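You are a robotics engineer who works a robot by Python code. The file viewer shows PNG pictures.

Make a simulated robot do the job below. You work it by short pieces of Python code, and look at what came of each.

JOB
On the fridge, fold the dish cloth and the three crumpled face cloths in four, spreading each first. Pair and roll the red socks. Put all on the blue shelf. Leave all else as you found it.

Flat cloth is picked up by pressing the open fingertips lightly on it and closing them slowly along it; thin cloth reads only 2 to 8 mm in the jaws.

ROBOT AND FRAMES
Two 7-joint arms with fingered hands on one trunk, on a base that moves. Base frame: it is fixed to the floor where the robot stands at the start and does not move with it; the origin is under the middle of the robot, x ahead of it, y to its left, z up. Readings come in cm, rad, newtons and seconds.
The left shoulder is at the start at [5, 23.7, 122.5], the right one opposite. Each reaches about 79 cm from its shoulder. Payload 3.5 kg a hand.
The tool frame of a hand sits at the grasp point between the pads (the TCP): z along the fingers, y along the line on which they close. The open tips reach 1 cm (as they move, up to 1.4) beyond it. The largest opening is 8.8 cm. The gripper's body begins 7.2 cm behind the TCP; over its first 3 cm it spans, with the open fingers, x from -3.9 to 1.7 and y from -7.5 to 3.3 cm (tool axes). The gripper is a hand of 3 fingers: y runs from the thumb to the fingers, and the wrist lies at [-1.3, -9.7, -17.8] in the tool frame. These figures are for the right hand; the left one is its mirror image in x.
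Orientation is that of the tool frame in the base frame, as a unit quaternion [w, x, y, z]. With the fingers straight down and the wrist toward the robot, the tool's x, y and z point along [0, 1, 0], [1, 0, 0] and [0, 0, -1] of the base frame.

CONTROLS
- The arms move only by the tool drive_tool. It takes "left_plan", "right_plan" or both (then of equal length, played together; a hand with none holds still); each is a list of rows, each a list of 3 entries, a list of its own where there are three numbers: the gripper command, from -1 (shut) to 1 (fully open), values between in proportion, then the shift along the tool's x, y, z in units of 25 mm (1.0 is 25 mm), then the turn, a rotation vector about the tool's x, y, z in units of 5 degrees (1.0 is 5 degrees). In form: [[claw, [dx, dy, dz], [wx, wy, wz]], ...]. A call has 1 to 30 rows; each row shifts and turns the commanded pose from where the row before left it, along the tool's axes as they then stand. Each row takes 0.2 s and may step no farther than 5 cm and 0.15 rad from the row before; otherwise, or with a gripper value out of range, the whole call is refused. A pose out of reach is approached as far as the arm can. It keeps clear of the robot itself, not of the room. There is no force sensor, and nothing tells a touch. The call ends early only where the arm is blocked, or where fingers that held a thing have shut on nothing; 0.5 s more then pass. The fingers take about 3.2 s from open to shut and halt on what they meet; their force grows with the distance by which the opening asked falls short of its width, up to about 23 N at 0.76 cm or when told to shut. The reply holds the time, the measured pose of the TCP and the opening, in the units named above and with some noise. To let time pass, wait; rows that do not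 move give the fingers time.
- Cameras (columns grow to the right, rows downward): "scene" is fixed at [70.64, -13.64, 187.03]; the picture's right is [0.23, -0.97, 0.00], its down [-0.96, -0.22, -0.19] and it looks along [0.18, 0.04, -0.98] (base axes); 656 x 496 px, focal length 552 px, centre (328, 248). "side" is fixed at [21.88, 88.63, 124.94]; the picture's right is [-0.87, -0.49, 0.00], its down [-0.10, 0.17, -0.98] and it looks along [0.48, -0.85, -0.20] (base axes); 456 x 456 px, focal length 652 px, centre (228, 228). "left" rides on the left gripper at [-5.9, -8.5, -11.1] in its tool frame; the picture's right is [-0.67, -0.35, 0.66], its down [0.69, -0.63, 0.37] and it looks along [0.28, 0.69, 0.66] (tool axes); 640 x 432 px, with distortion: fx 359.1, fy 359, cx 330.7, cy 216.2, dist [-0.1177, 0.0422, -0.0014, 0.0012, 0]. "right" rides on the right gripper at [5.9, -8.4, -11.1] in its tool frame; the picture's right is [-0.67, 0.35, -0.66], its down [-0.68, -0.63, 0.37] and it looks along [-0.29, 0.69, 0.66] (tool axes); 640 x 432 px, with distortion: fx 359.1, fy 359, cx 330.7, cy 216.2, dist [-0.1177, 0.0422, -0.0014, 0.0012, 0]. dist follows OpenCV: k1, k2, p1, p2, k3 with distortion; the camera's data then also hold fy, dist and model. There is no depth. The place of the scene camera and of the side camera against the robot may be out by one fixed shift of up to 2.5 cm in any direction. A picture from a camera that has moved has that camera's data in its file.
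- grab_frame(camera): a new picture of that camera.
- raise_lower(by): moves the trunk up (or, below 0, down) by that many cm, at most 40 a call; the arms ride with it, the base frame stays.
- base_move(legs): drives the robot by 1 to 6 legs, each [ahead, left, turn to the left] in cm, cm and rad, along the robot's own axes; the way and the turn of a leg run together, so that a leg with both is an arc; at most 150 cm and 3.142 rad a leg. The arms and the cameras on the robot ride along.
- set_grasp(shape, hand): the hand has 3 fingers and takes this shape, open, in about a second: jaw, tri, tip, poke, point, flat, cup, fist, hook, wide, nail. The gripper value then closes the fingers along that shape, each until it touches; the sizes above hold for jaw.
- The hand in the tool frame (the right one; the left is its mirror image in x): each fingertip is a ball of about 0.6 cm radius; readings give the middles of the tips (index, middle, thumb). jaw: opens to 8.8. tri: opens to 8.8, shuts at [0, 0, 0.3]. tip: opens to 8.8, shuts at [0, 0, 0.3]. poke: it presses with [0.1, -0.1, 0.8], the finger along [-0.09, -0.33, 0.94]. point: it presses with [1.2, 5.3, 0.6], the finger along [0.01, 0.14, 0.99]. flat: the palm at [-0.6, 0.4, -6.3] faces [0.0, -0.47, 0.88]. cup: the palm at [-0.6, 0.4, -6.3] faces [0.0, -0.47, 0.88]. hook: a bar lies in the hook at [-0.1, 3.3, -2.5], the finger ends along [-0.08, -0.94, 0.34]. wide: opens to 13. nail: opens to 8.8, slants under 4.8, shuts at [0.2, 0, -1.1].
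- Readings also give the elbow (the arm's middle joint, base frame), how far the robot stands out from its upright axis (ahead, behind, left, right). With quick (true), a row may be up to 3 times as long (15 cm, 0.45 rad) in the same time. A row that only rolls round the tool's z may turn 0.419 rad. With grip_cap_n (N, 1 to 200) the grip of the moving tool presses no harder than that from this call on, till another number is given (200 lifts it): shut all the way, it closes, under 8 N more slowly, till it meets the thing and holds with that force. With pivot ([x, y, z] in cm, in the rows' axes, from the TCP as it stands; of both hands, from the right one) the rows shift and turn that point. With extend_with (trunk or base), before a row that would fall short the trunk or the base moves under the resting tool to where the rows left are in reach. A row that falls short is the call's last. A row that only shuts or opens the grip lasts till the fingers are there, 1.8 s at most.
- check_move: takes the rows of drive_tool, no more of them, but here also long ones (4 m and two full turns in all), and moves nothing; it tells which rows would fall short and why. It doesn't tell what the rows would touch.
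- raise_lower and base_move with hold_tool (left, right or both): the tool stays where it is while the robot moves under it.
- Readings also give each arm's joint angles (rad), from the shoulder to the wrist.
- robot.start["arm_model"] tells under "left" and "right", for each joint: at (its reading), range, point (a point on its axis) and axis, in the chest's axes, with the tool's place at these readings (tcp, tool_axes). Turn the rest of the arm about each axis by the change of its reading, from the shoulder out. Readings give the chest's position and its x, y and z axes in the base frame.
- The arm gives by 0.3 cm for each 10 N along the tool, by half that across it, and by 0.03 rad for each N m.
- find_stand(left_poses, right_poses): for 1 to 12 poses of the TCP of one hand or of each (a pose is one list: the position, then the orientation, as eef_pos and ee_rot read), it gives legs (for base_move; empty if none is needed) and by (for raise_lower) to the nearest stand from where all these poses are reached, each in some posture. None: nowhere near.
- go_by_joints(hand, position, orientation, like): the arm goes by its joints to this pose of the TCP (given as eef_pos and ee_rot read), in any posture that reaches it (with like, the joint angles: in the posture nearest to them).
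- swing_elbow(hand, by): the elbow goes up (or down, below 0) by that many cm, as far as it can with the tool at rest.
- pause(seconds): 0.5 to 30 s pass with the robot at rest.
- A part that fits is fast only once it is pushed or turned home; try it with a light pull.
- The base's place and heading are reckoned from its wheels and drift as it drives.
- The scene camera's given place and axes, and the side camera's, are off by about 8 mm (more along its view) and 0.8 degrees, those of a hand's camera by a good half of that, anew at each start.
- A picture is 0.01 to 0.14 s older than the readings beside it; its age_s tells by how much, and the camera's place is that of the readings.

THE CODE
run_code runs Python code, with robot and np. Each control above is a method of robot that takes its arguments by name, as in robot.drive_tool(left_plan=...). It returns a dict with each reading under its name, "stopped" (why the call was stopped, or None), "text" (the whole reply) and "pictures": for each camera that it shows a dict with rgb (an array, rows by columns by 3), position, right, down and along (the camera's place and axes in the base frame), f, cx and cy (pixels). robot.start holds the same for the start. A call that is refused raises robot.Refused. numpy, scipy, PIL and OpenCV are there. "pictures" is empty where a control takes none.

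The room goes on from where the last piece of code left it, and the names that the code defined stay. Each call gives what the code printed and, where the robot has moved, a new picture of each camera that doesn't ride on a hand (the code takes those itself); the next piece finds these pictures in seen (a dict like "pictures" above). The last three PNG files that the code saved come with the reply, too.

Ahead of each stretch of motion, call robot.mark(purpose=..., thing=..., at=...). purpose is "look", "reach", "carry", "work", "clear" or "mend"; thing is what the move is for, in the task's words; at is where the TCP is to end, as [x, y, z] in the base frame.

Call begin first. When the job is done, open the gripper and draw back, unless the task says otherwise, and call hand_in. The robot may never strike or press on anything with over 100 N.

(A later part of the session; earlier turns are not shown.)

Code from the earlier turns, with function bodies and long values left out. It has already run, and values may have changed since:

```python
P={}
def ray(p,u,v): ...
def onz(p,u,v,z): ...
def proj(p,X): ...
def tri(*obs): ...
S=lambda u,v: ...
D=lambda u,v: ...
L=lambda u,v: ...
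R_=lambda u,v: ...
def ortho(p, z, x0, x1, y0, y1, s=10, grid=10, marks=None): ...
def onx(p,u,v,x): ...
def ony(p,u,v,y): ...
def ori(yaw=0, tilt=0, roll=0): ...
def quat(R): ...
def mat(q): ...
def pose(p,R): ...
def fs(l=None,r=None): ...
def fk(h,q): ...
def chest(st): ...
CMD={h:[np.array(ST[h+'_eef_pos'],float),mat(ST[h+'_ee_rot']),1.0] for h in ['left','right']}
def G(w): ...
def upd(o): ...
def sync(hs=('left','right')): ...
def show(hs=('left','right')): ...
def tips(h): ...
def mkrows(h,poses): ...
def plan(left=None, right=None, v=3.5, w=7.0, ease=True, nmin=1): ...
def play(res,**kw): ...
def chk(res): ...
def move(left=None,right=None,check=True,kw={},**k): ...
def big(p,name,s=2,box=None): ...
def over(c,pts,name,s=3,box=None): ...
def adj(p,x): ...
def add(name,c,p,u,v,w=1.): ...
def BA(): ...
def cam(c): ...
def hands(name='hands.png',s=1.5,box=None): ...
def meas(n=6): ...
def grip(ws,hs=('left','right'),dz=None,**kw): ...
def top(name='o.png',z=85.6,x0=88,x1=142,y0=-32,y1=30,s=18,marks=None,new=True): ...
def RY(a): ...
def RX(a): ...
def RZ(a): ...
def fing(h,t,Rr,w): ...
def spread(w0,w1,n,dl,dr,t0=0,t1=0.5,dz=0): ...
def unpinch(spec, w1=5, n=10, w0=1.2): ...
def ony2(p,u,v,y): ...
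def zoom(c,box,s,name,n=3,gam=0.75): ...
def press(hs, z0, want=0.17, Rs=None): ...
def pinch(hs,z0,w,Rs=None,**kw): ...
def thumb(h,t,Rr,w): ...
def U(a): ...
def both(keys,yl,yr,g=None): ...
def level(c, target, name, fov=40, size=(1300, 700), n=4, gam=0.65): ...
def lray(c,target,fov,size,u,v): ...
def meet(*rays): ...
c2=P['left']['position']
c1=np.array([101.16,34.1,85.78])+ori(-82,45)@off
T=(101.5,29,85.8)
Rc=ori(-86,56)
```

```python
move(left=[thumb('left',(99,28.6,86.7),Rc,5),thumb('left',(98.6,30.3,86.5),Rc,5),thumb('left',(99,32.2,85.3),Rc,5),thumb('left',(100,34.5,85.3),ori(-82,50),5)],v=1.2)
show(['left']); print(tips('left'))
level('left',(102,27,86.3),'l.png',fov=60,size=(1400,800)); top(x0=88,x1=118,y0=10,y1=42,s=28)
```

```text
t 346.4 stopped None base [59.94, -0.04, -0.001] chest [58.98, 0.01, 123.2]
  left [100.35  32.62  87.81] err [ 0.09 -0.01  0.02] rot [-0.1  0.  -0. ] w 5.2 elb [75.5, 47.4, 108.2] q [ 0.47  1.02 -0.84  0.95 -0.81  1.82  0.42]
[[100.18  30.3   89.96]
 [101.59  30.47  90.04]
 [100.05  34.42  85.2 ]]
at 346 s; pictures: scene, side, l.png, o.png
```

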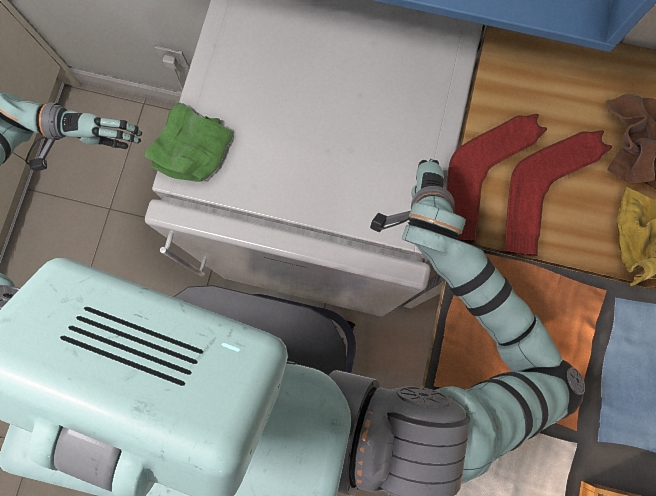

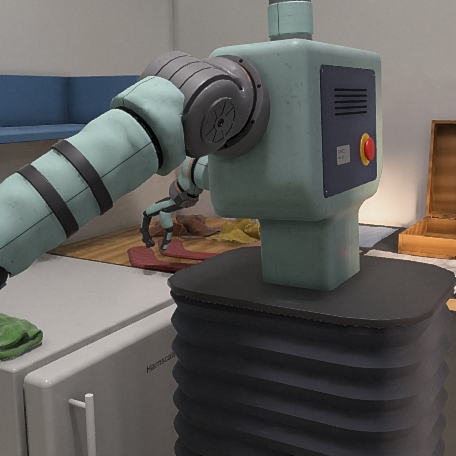

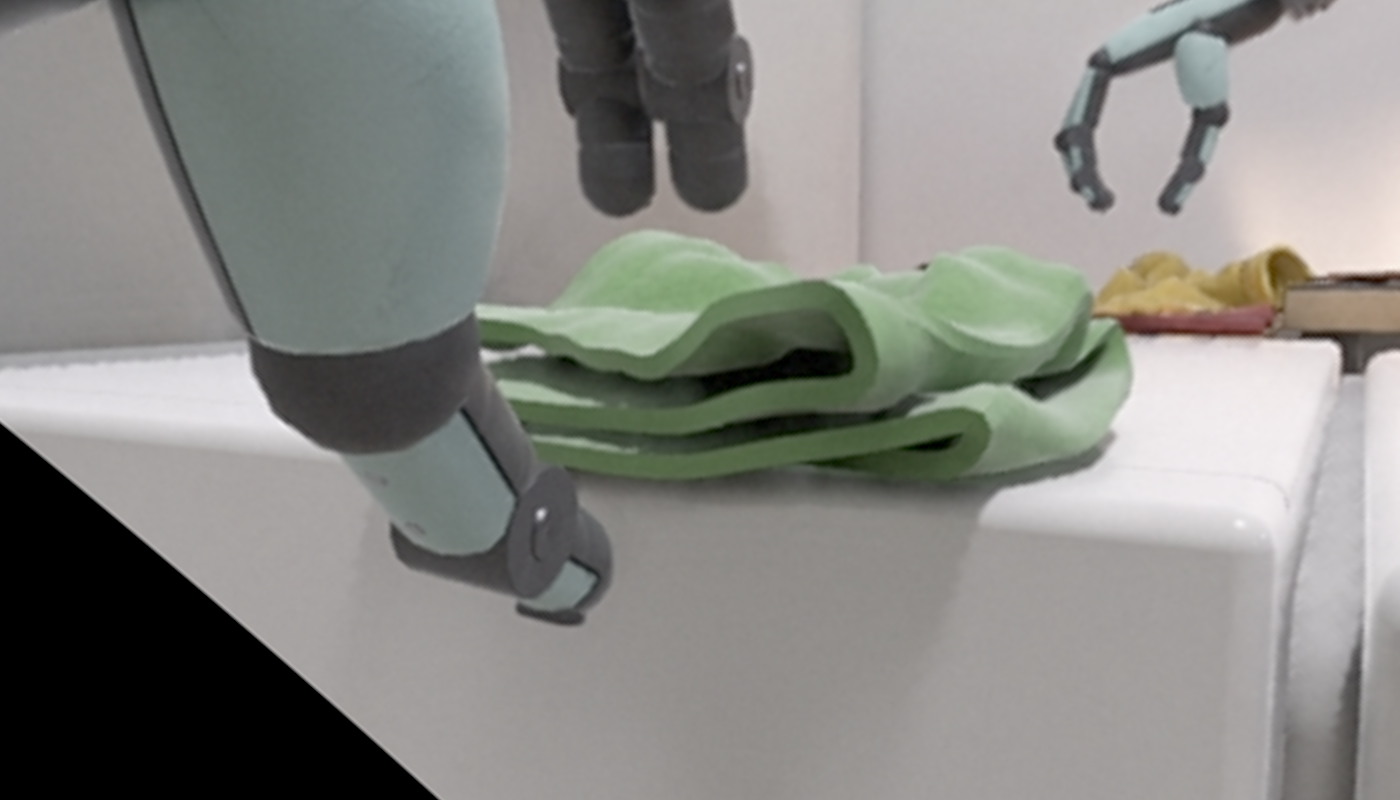

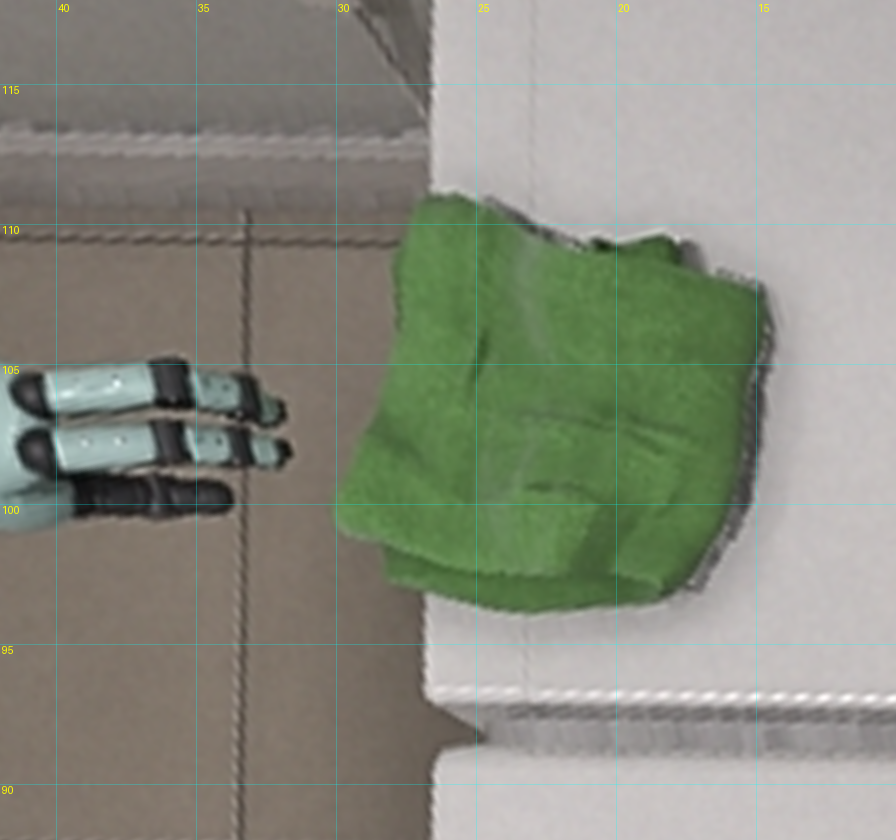

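```python
robot.mark(purpose='reach',thing='green face cloth',at=[104.6,21.7,87.1])
move(left=[((101,31.5,91.5),ori(-72,38),G(4)),((103.8,24.5,93),ori(-25,12),G(4)),((104.6,21.7,90.3),ori(-5,0.8),G(4)),((104.6,21.7,88),None)],v=3,w=7)
dz=press(['left'],87.15,want=0.14)
robot.mark(purpose='work',thing='green face cloth',at=[102,23,87.1])
z=CMD['left'][0][2]
move(left=[((102,23,z),ori(-84,0.8))],v=2,w=6)
show(['left']); top(x0=88,x1=118,y0=10,y1=42,s=28); big(cam('left'),'l.png',2)
```

```text
press {'left': (87.35, np.float64(0.2))}
  tips left [[107.25, 20.84, 87.06], [107.37, 22.33, 87.05], [102.06, 21.85, 87.08]]
t 354.6 stopped None base [59.94, -0.04, -0.001] chest [58.99, -0.09, 123.17]
  left [102.17  22.92  87.35] err [ 0.17 -0.08  0.18] rot [-0.1 -0.1  0.3] w 4.02 elb [88.2, 42.4, 128.5] q [ 1.61  1.08 -2.31  1.7  -0.09  0.47  1.02]
at 355 s; pictures: scene, side, o.png, l.png
```

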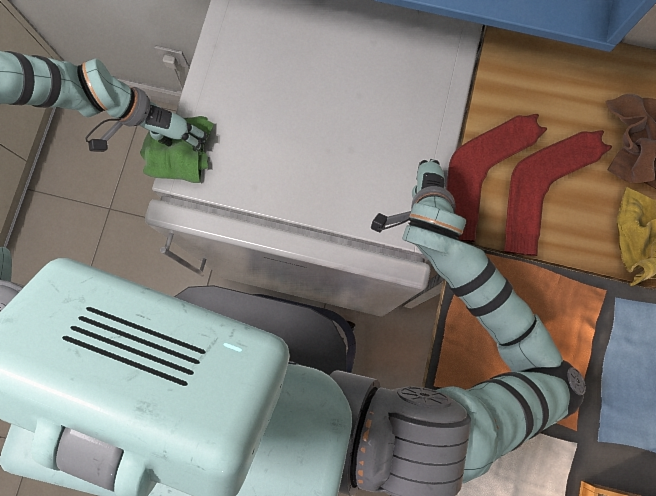

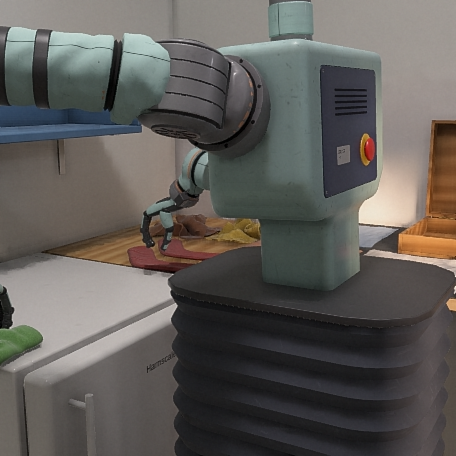

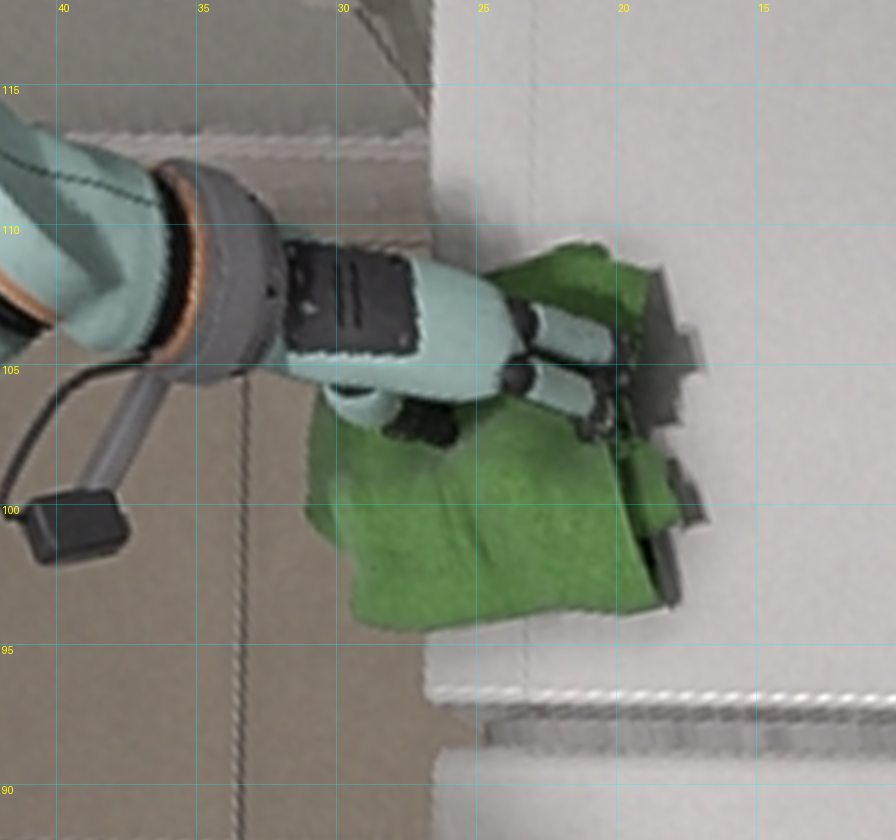

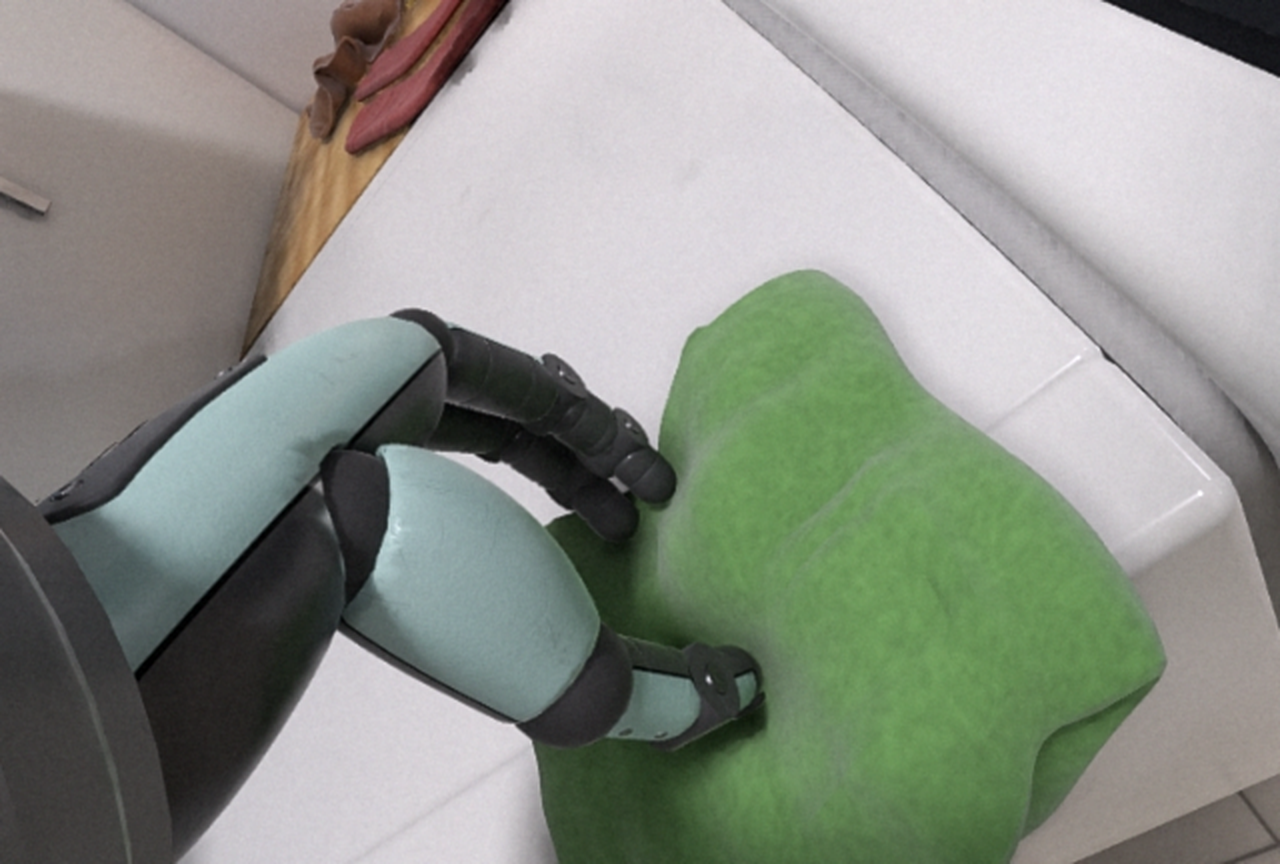

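```python
move(left=[((102,22.4,z),None)],v=0.6,ease=False)
robot.mark(purpose='reach',thing='green face cloth',at=[101.5,32,86.3])
move(left=[((102,22.6,90.5),ori(-84,2)),((101.6,28,92.5),ori(-84,25),G(6)),((101.3,33.8,90),ori(-84,48),G(6)),thumb('left',(101.3,35,83.6),ori(-82,52),6)],v=3,w=7)
show(['left']); print(tips('left'))
level('left',(101.5,28,86.3),'l.png',fov=65,size=(1400,800)); top(x0=88,x1=118,y0=10,y1=42,s=28)
```

```text
t 358.3 stopped None base [59.93, -0.04, -0.001] chest [59.0, 0.01, 123.17]
  left [101.68  32.89  86.45] err [ 0.09 -0.02 -0.09] rot [0.  0.2 0.2] w 6.08 elb [82.4, 44.7, 111.3] q [ 0.86  0.98 -1.82  0.73 -0.19  2.04 -0.02]
[[101.56  30.38  89.05]
 [102.93  30.63  89.09]
 [101.34  34.92  83.35]]
at 358 s; pictures: scene, side, l.png, o.png
```

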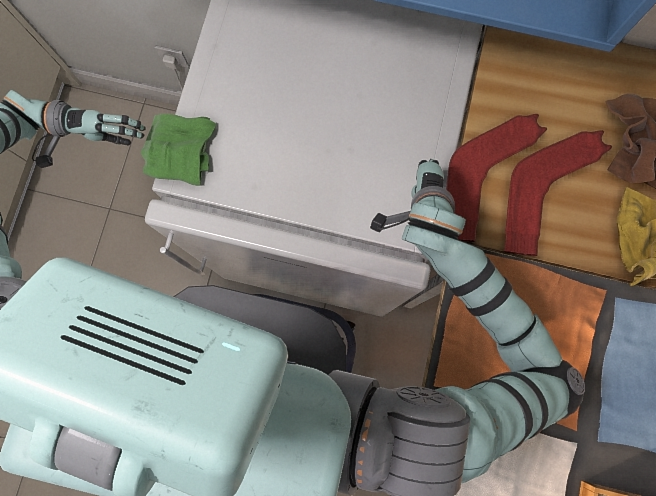

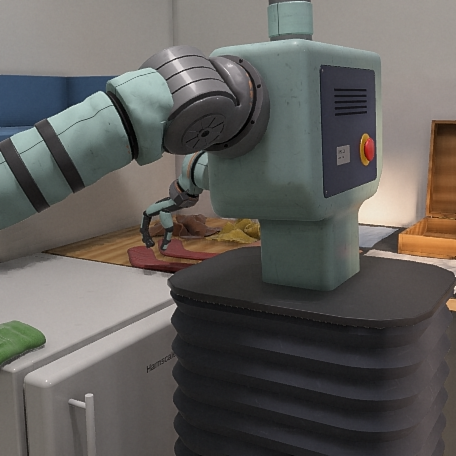

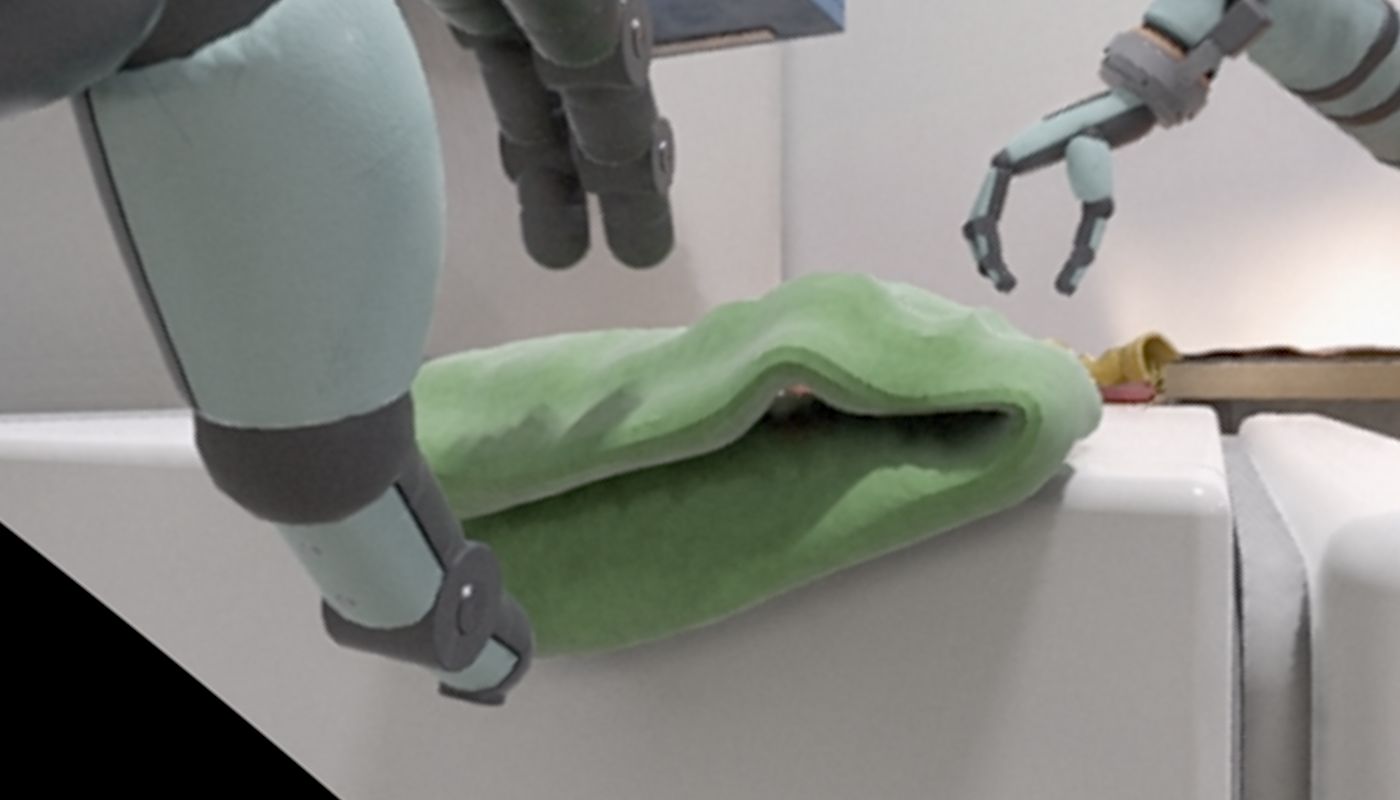

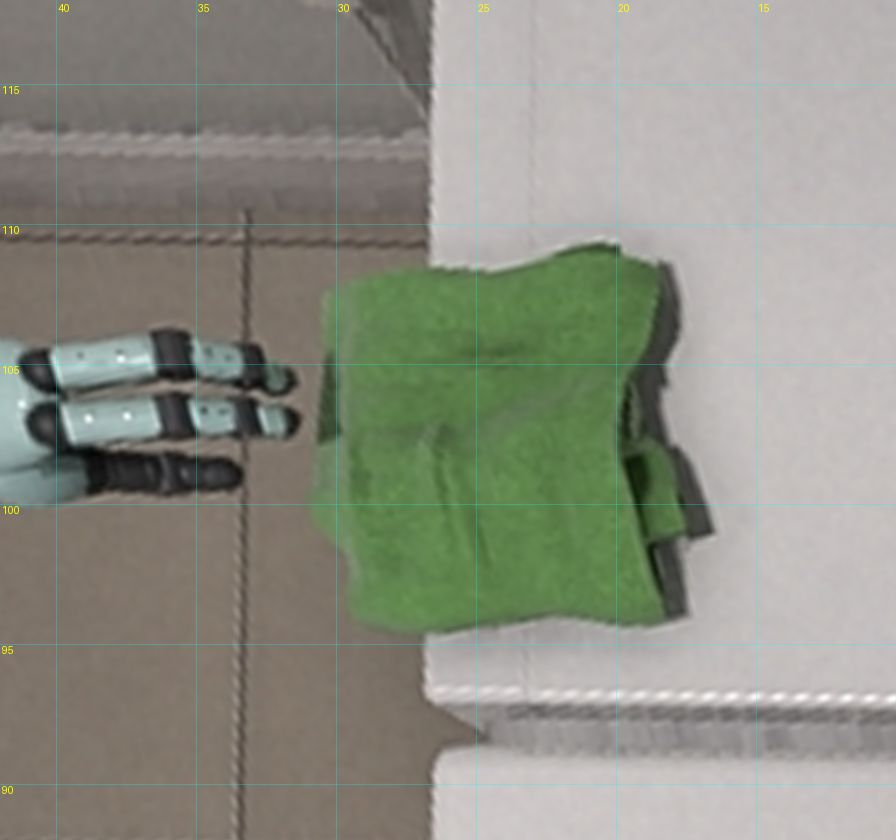

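```python
c3=P['left']['position']
print(meet(lray(c1,T,70,(1300,800),1070,455),lray(c2,T,60,(1400,800),1292,457),lray(c3,(101.5,28,86.3),65,(1400,800),1197,492)))
print(meet(lray(c1,T,70,(1300,800),1087,600),lray(c2,T,60,(1400,800),1333,640),lray(c3,(101.5,28,86.3),65,(1400,800),1228,660)))
c,d=lray(c3,(101.5,28,86.3),65,(1400,800),700,628)
for y in (28,29,30): print(c+d*(y-c[1])/d[1])
for h in [85.15,84.7]:
    print([onz(P['scene'],u,v,h) for u,v in [(152,190),(196,48)]])
```

```text
(array([93.31, 26.87, 84.85]), [0.09, 0.05, 0.07])
(array([92.85, 28.56, 82.55]), [0.14, 0.08, 0.15])
[101.5  28.   82.2]
[101.06  29.    82.45]
[100.62  30.    82.71]
[array([93.02, 26.85, 85.15]), array([123.14,  26.55,  85.15])]
[array([93.12, 27.03, 84.7 ]), array([123.37,  26.73,  84.7 ])]
at 358 s; pictures: none, as the robot has not moved
```

```python
Rc=ori(-84,56)
move(left=[thumb('left',(101.3,33,81.8),ori(-80,53),8.8),thumb('left',(101.5,30,81.5),ori(-82,55),8.8),thumb('left',(101.6,28.5,82.6),Rc,8.8),thumb('left',(101.6,28.35,84.6),Rc,8.8)],v=1.3,w=4)
show(['left']); print(tips('left'))
level('left',(101.5,28,86.3),'l.png',fov=70,size=(1400,800))
```

```text
t 360.5 stopped None base [59.94, -0.04, -0.001] chest [59.01, -0.01, 123.17]
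  left [102.    25.68  88.75] err [ 0.12 -0.   -0.1 ] rot [0.2 0.2 0.2] w 8.28 elb [83.3, 45.2, 113.7] q [ 0.94  1.03 -1.82  1.05 -0.04  1.78  0.06]
[[101.81  22.66  92.56]
 [103.27  22.69  92.63]
 [101.66  28.38  84.53]]
at 361 s; pictures: scene, side, l.png
```

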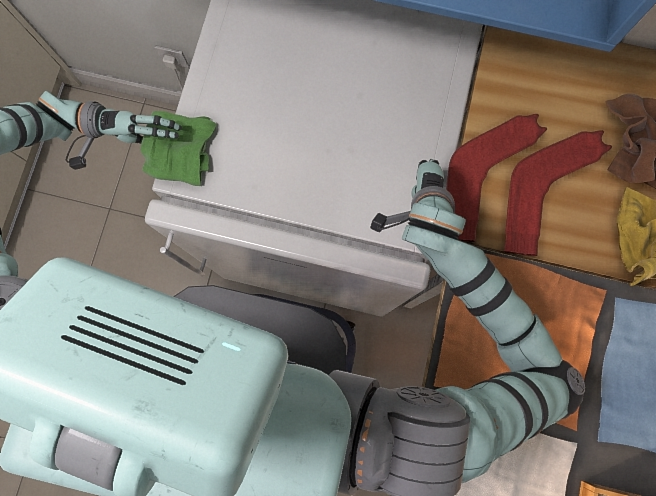

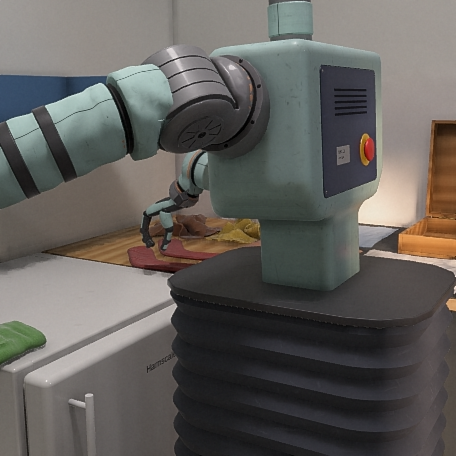

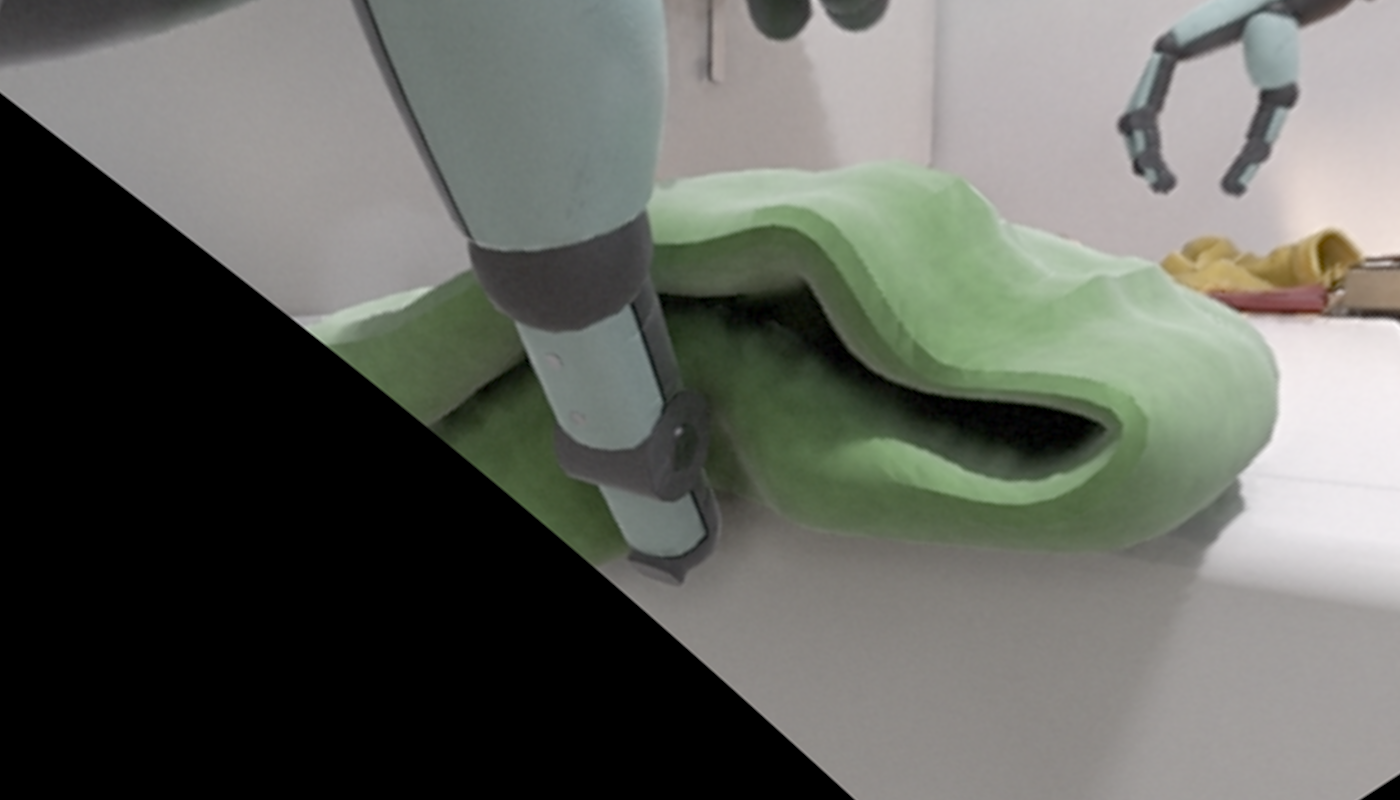

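```python
res={'left':[thumb('left',(101.6,28.3,84.6+0.6*min(1,i/10)),Rc,w) for i,w in enumerate(np.arange(8.2,1.1,-0.55))]}
p,Rr,g=res['left'][-1]; res['left']+=[(p,Rr,-1),(p,Rr,-1)]
play(res); show(['left']); print(tips('left'))
level('left',(101.5,28,86.3),'l.png',fov=70,size=(1400,800)); top(x0=88,x1=118,y0=10,y1=42,s=28)
```

```text
t 364.3 stopped None base [59.94, -0.04, -0.001] chest [59.01, -0.02, 123.18]
  left [101.79  27.61  86.38] err [ 0.12 -0.02 -0.08] rot [0.2 0.4 0.3] w 1.2 elb [83.1, 43.9, 111.0] q [ 0.88  0.94 -1.81  0.85 -0.13  1.93  0.  ]
[[100.81  26.86  87.03]
 [102.82  26.8   87.2 ]
 [101.55  28.16  85.38]]
at 364 s; pictures: scene, side, l.png, o.png
```

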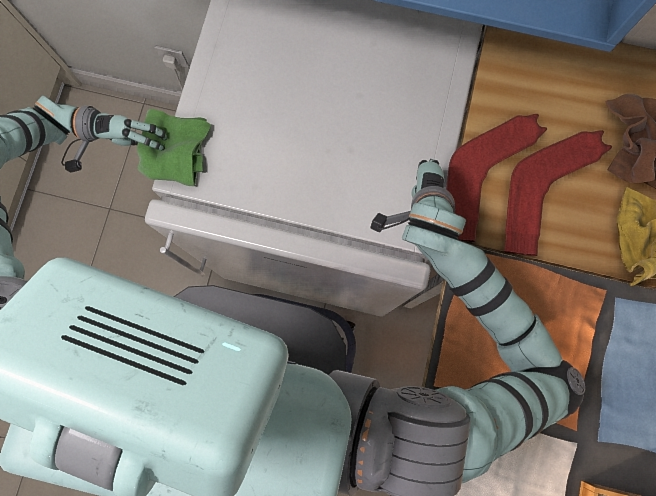

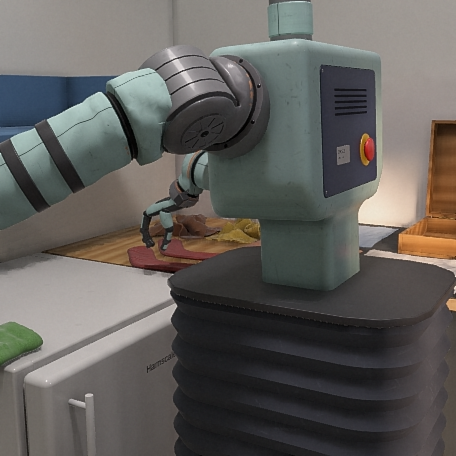

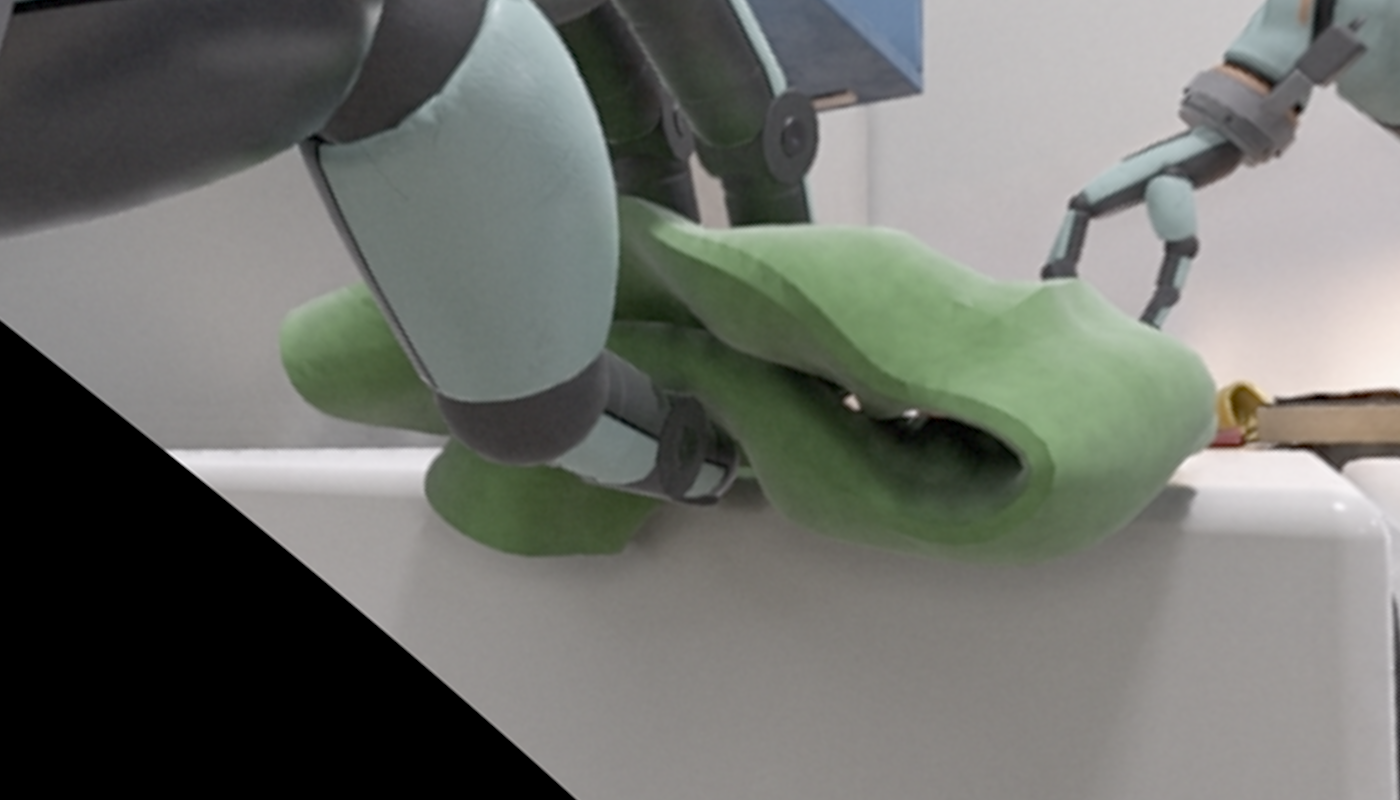

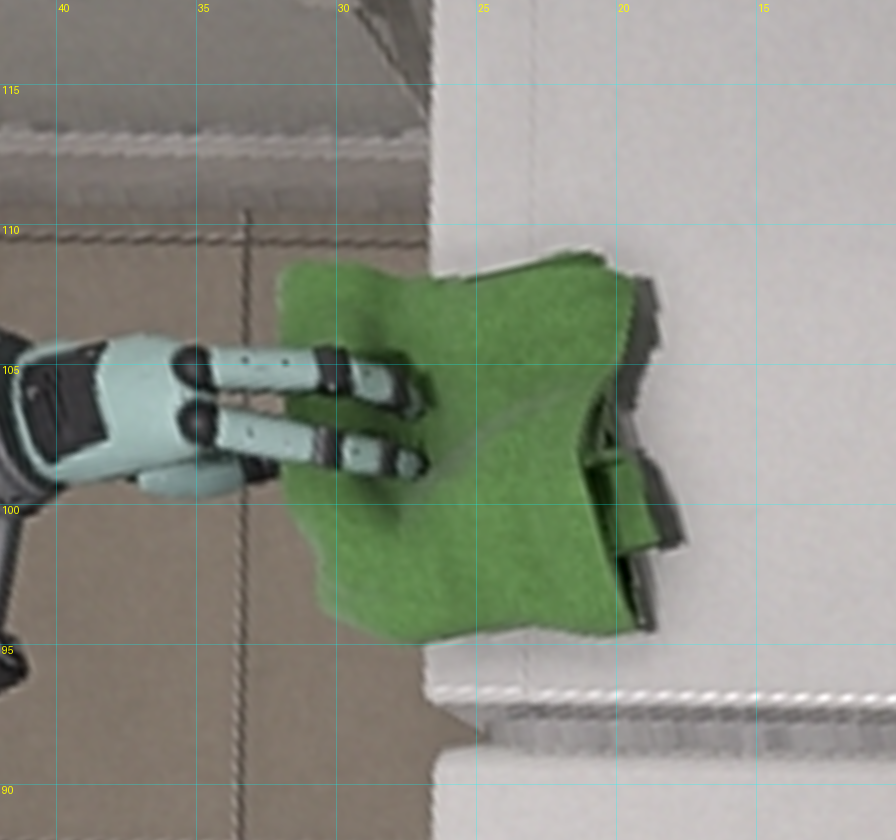

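```python
robot.mark(purpose='carry',thing='green face cloth',at=[110,10,127])
move(left=[((101.7,27.3,89),None),((102,24,99),ori(-70,54)),((104,16,116),ori(-30,52)),((110,10.5,127),ori(0,52))],v=3.2,w=6)
show(['left'])
zoom('side',(0,20,200,200),5,'s.png',n=4); level('left',(114,10,123),'l.png',fov=80,size=(1200,900)); big(cam('scene'),'z.png',2,(60,0,460,260))
```

```text
t 370.1 stopped None base [59.94, -0.04, -0.001] chest [59.01, -0.14, 123.16]
  left [110.23  10.43 126.81] err [ 0.23 -0.07 -0.19] rot [0.  0.3 0. ] w 0.3 elb [87.5, 23.2, 104.2] q [ 0.86  0.13 -0.27  2.31  0.32 -1.95  1.02]
at 371 s; pictures: scene, side, s.png, l.png, z.png
```

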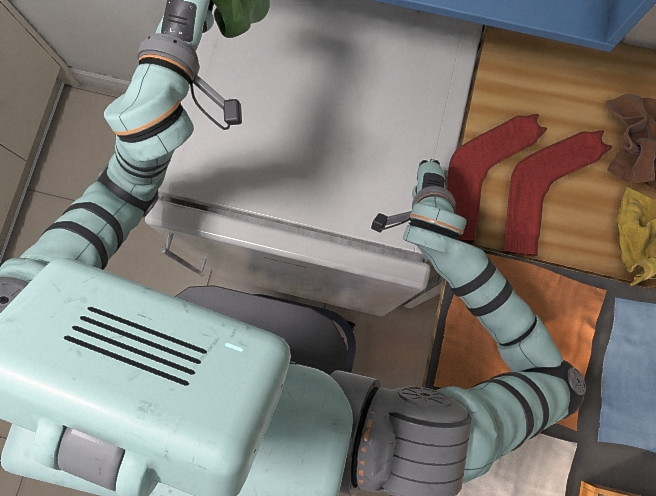

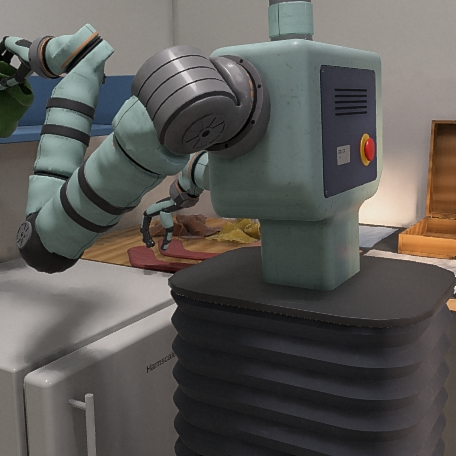

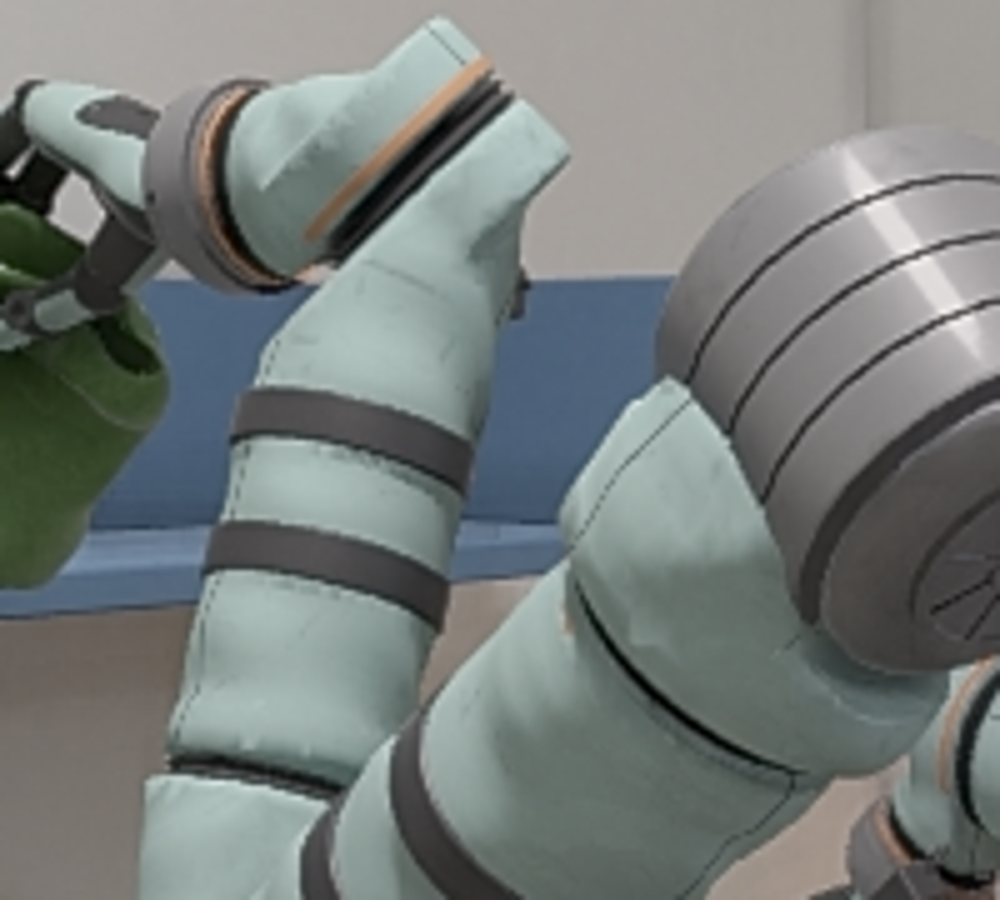

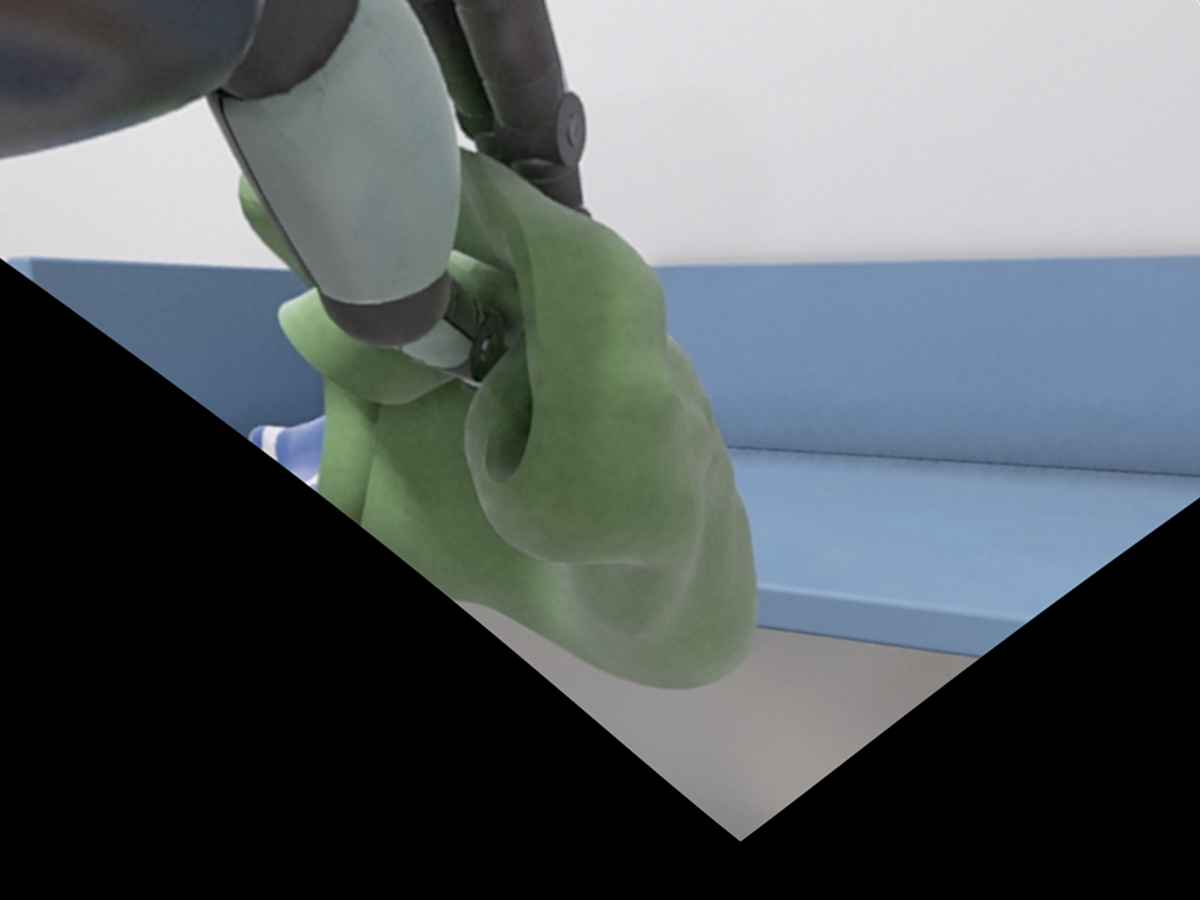

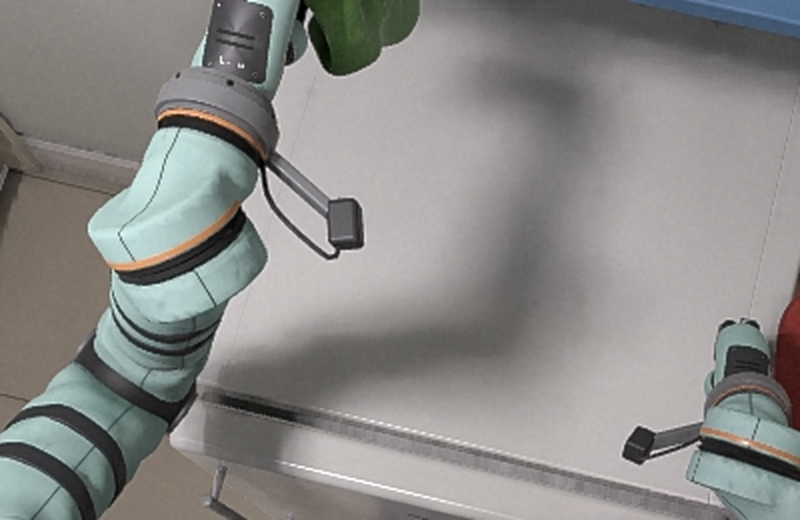

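```python
robot.mark(purpose='carry',thing='green face cloth',at=[127,9.5,119.2])
move(left=[((117,10,129),ori(0,56)),((131,9.5,129),ori(0,58)),((135.5,9.5,127.5),ori(0,58))],v=3.2,w=6)
level('left',(137,9.5,121),'l0.png',fov=70,size=(1000,750))
move(left=[((133,9.5,125.7),ori(0,58)),((129.8,9.5,123.3),ori(0,54)),((127.6,9.5,120.6),ori(0,48)),((127,9.5,119.3),ori(0,43))],v=1.6,w=5)
show(['left']); print(tips('left'))
level('left',(129,8,119),'l.png',fov=70,size=(1200,800)); zoom('side',(0,60,150,160),6,'s.png',n=4)
```

```text
t 376.0 stopped None base [59.94, -0.04, -0.001] chest [59.03, -0.14, 123.17]
  left [127.21   9.52 119.12] err [ 0.21  0.02 -0.18] rot [-0.1  0.3  0.4] w 0.18 elb [90.8, 26.9, 109.1] q [ 1.02  0.31 -0.36  1.6   0.27 -1.39  1.07]
[[127.68   8.98 119.21]
 [128.18   9.93 119.34]
 [126.53  10.31 118.13]]
at 376 s; pictures: scene, side, l0.png, l.png, s.png
```

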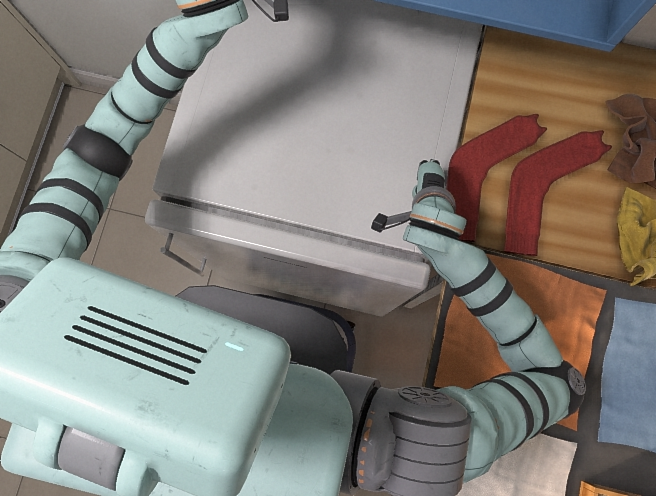

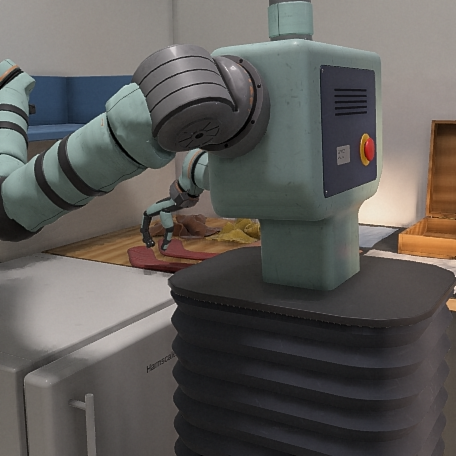

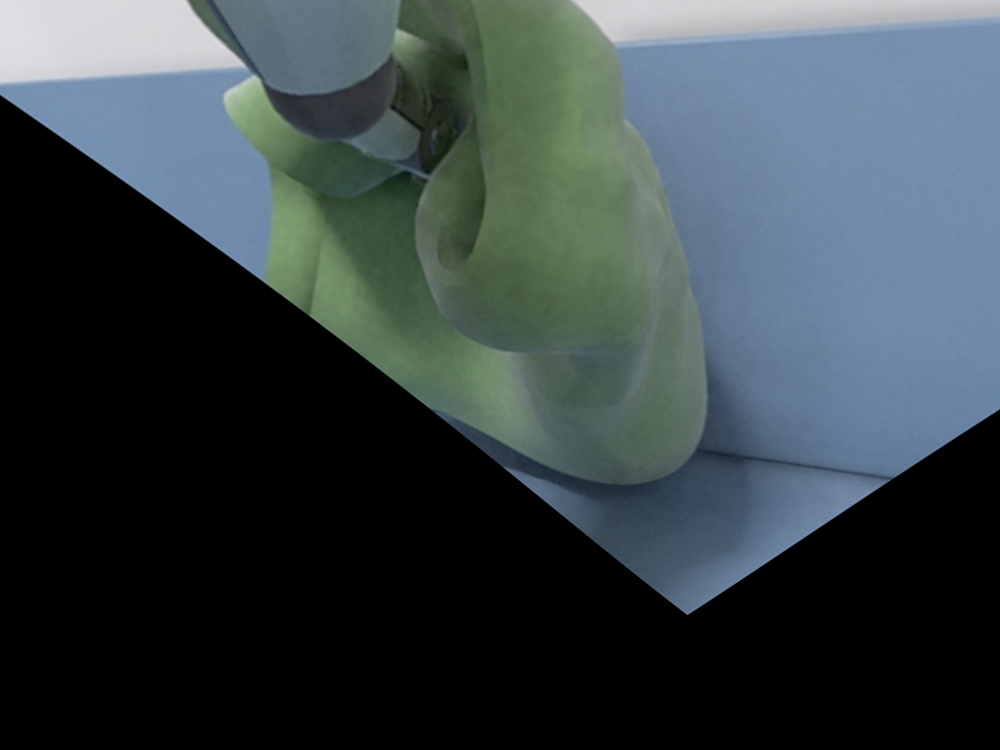

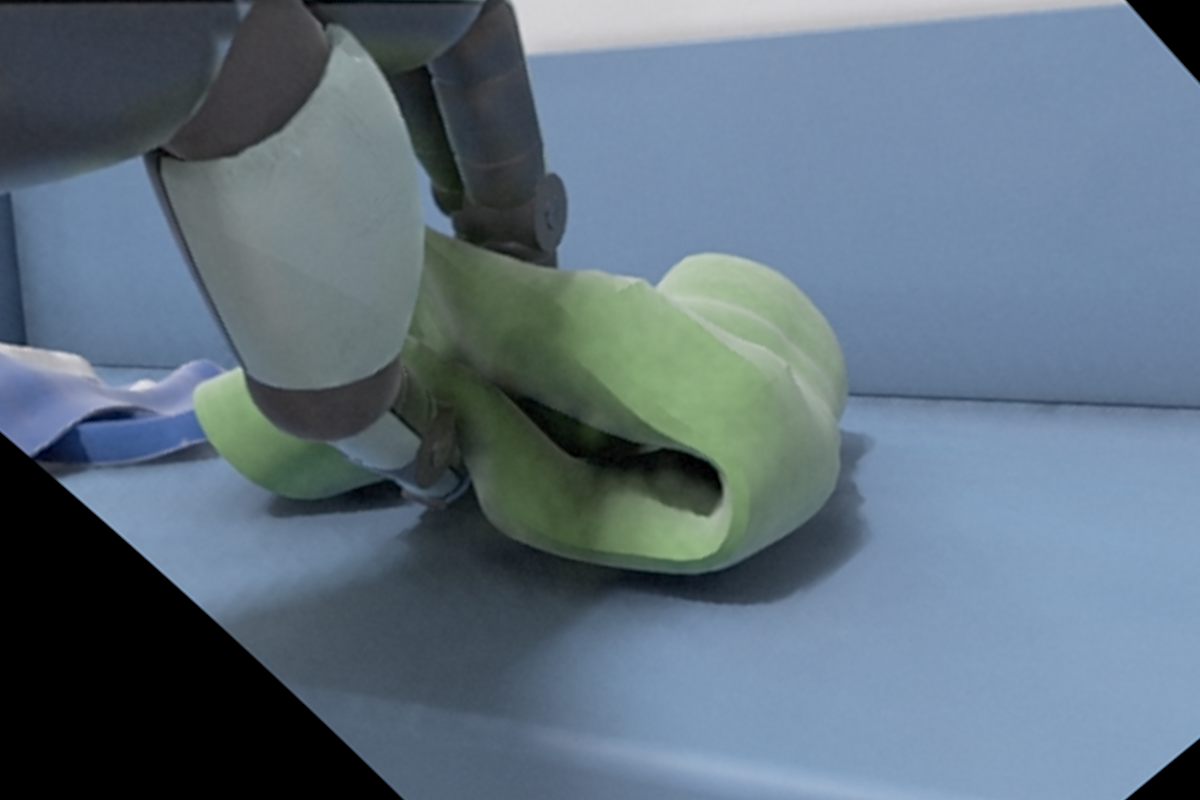

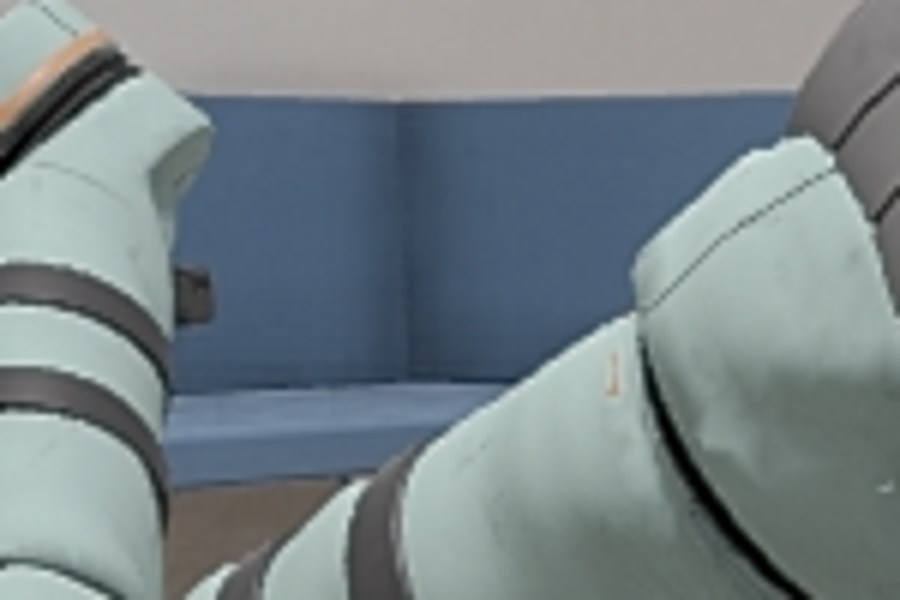

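```python
robot.mark(purpose='clear',thing='green face cloth',at=[118,9.5,122])
Rr=ori(0,43)
ks=[thumb('left',(126.2,9.5,118.3),Rr,w) for w in (1.2,1.8,2.4,3.0,3.6)]
ks+=[thumb('left',(x,9.5,z),ori(0,t),3.6) for x,z,t in [(125.6,118.2,45),(124.4,118.2,47),(123,118.2,48),(121.5,118.2,48),(119.8,118.6,46),(118,120,42),(117,122,36)]]
res={'left':ks}; print(chk(res)); play(res); show(['left'])
level('left',(129,10,119),'l.png',fov=60,size=(1400,800))
```

```text
True
t 379.6 stopped None base [59.94, -0.04, -0.001] chest [59.06, -0.19, 123.19]
  left [119.11   9.43 123.35] err [ 0.24 -0.07 -0.19] rot [ 0.1 -0.1  0.1] w 3.52 elb [90.8, 24.5, 108.9] q [ 1.03  0.22 -0.24  1.89  0.54 -1.93  1.11]
at 380 s; pictures: scene, side, l.png
```

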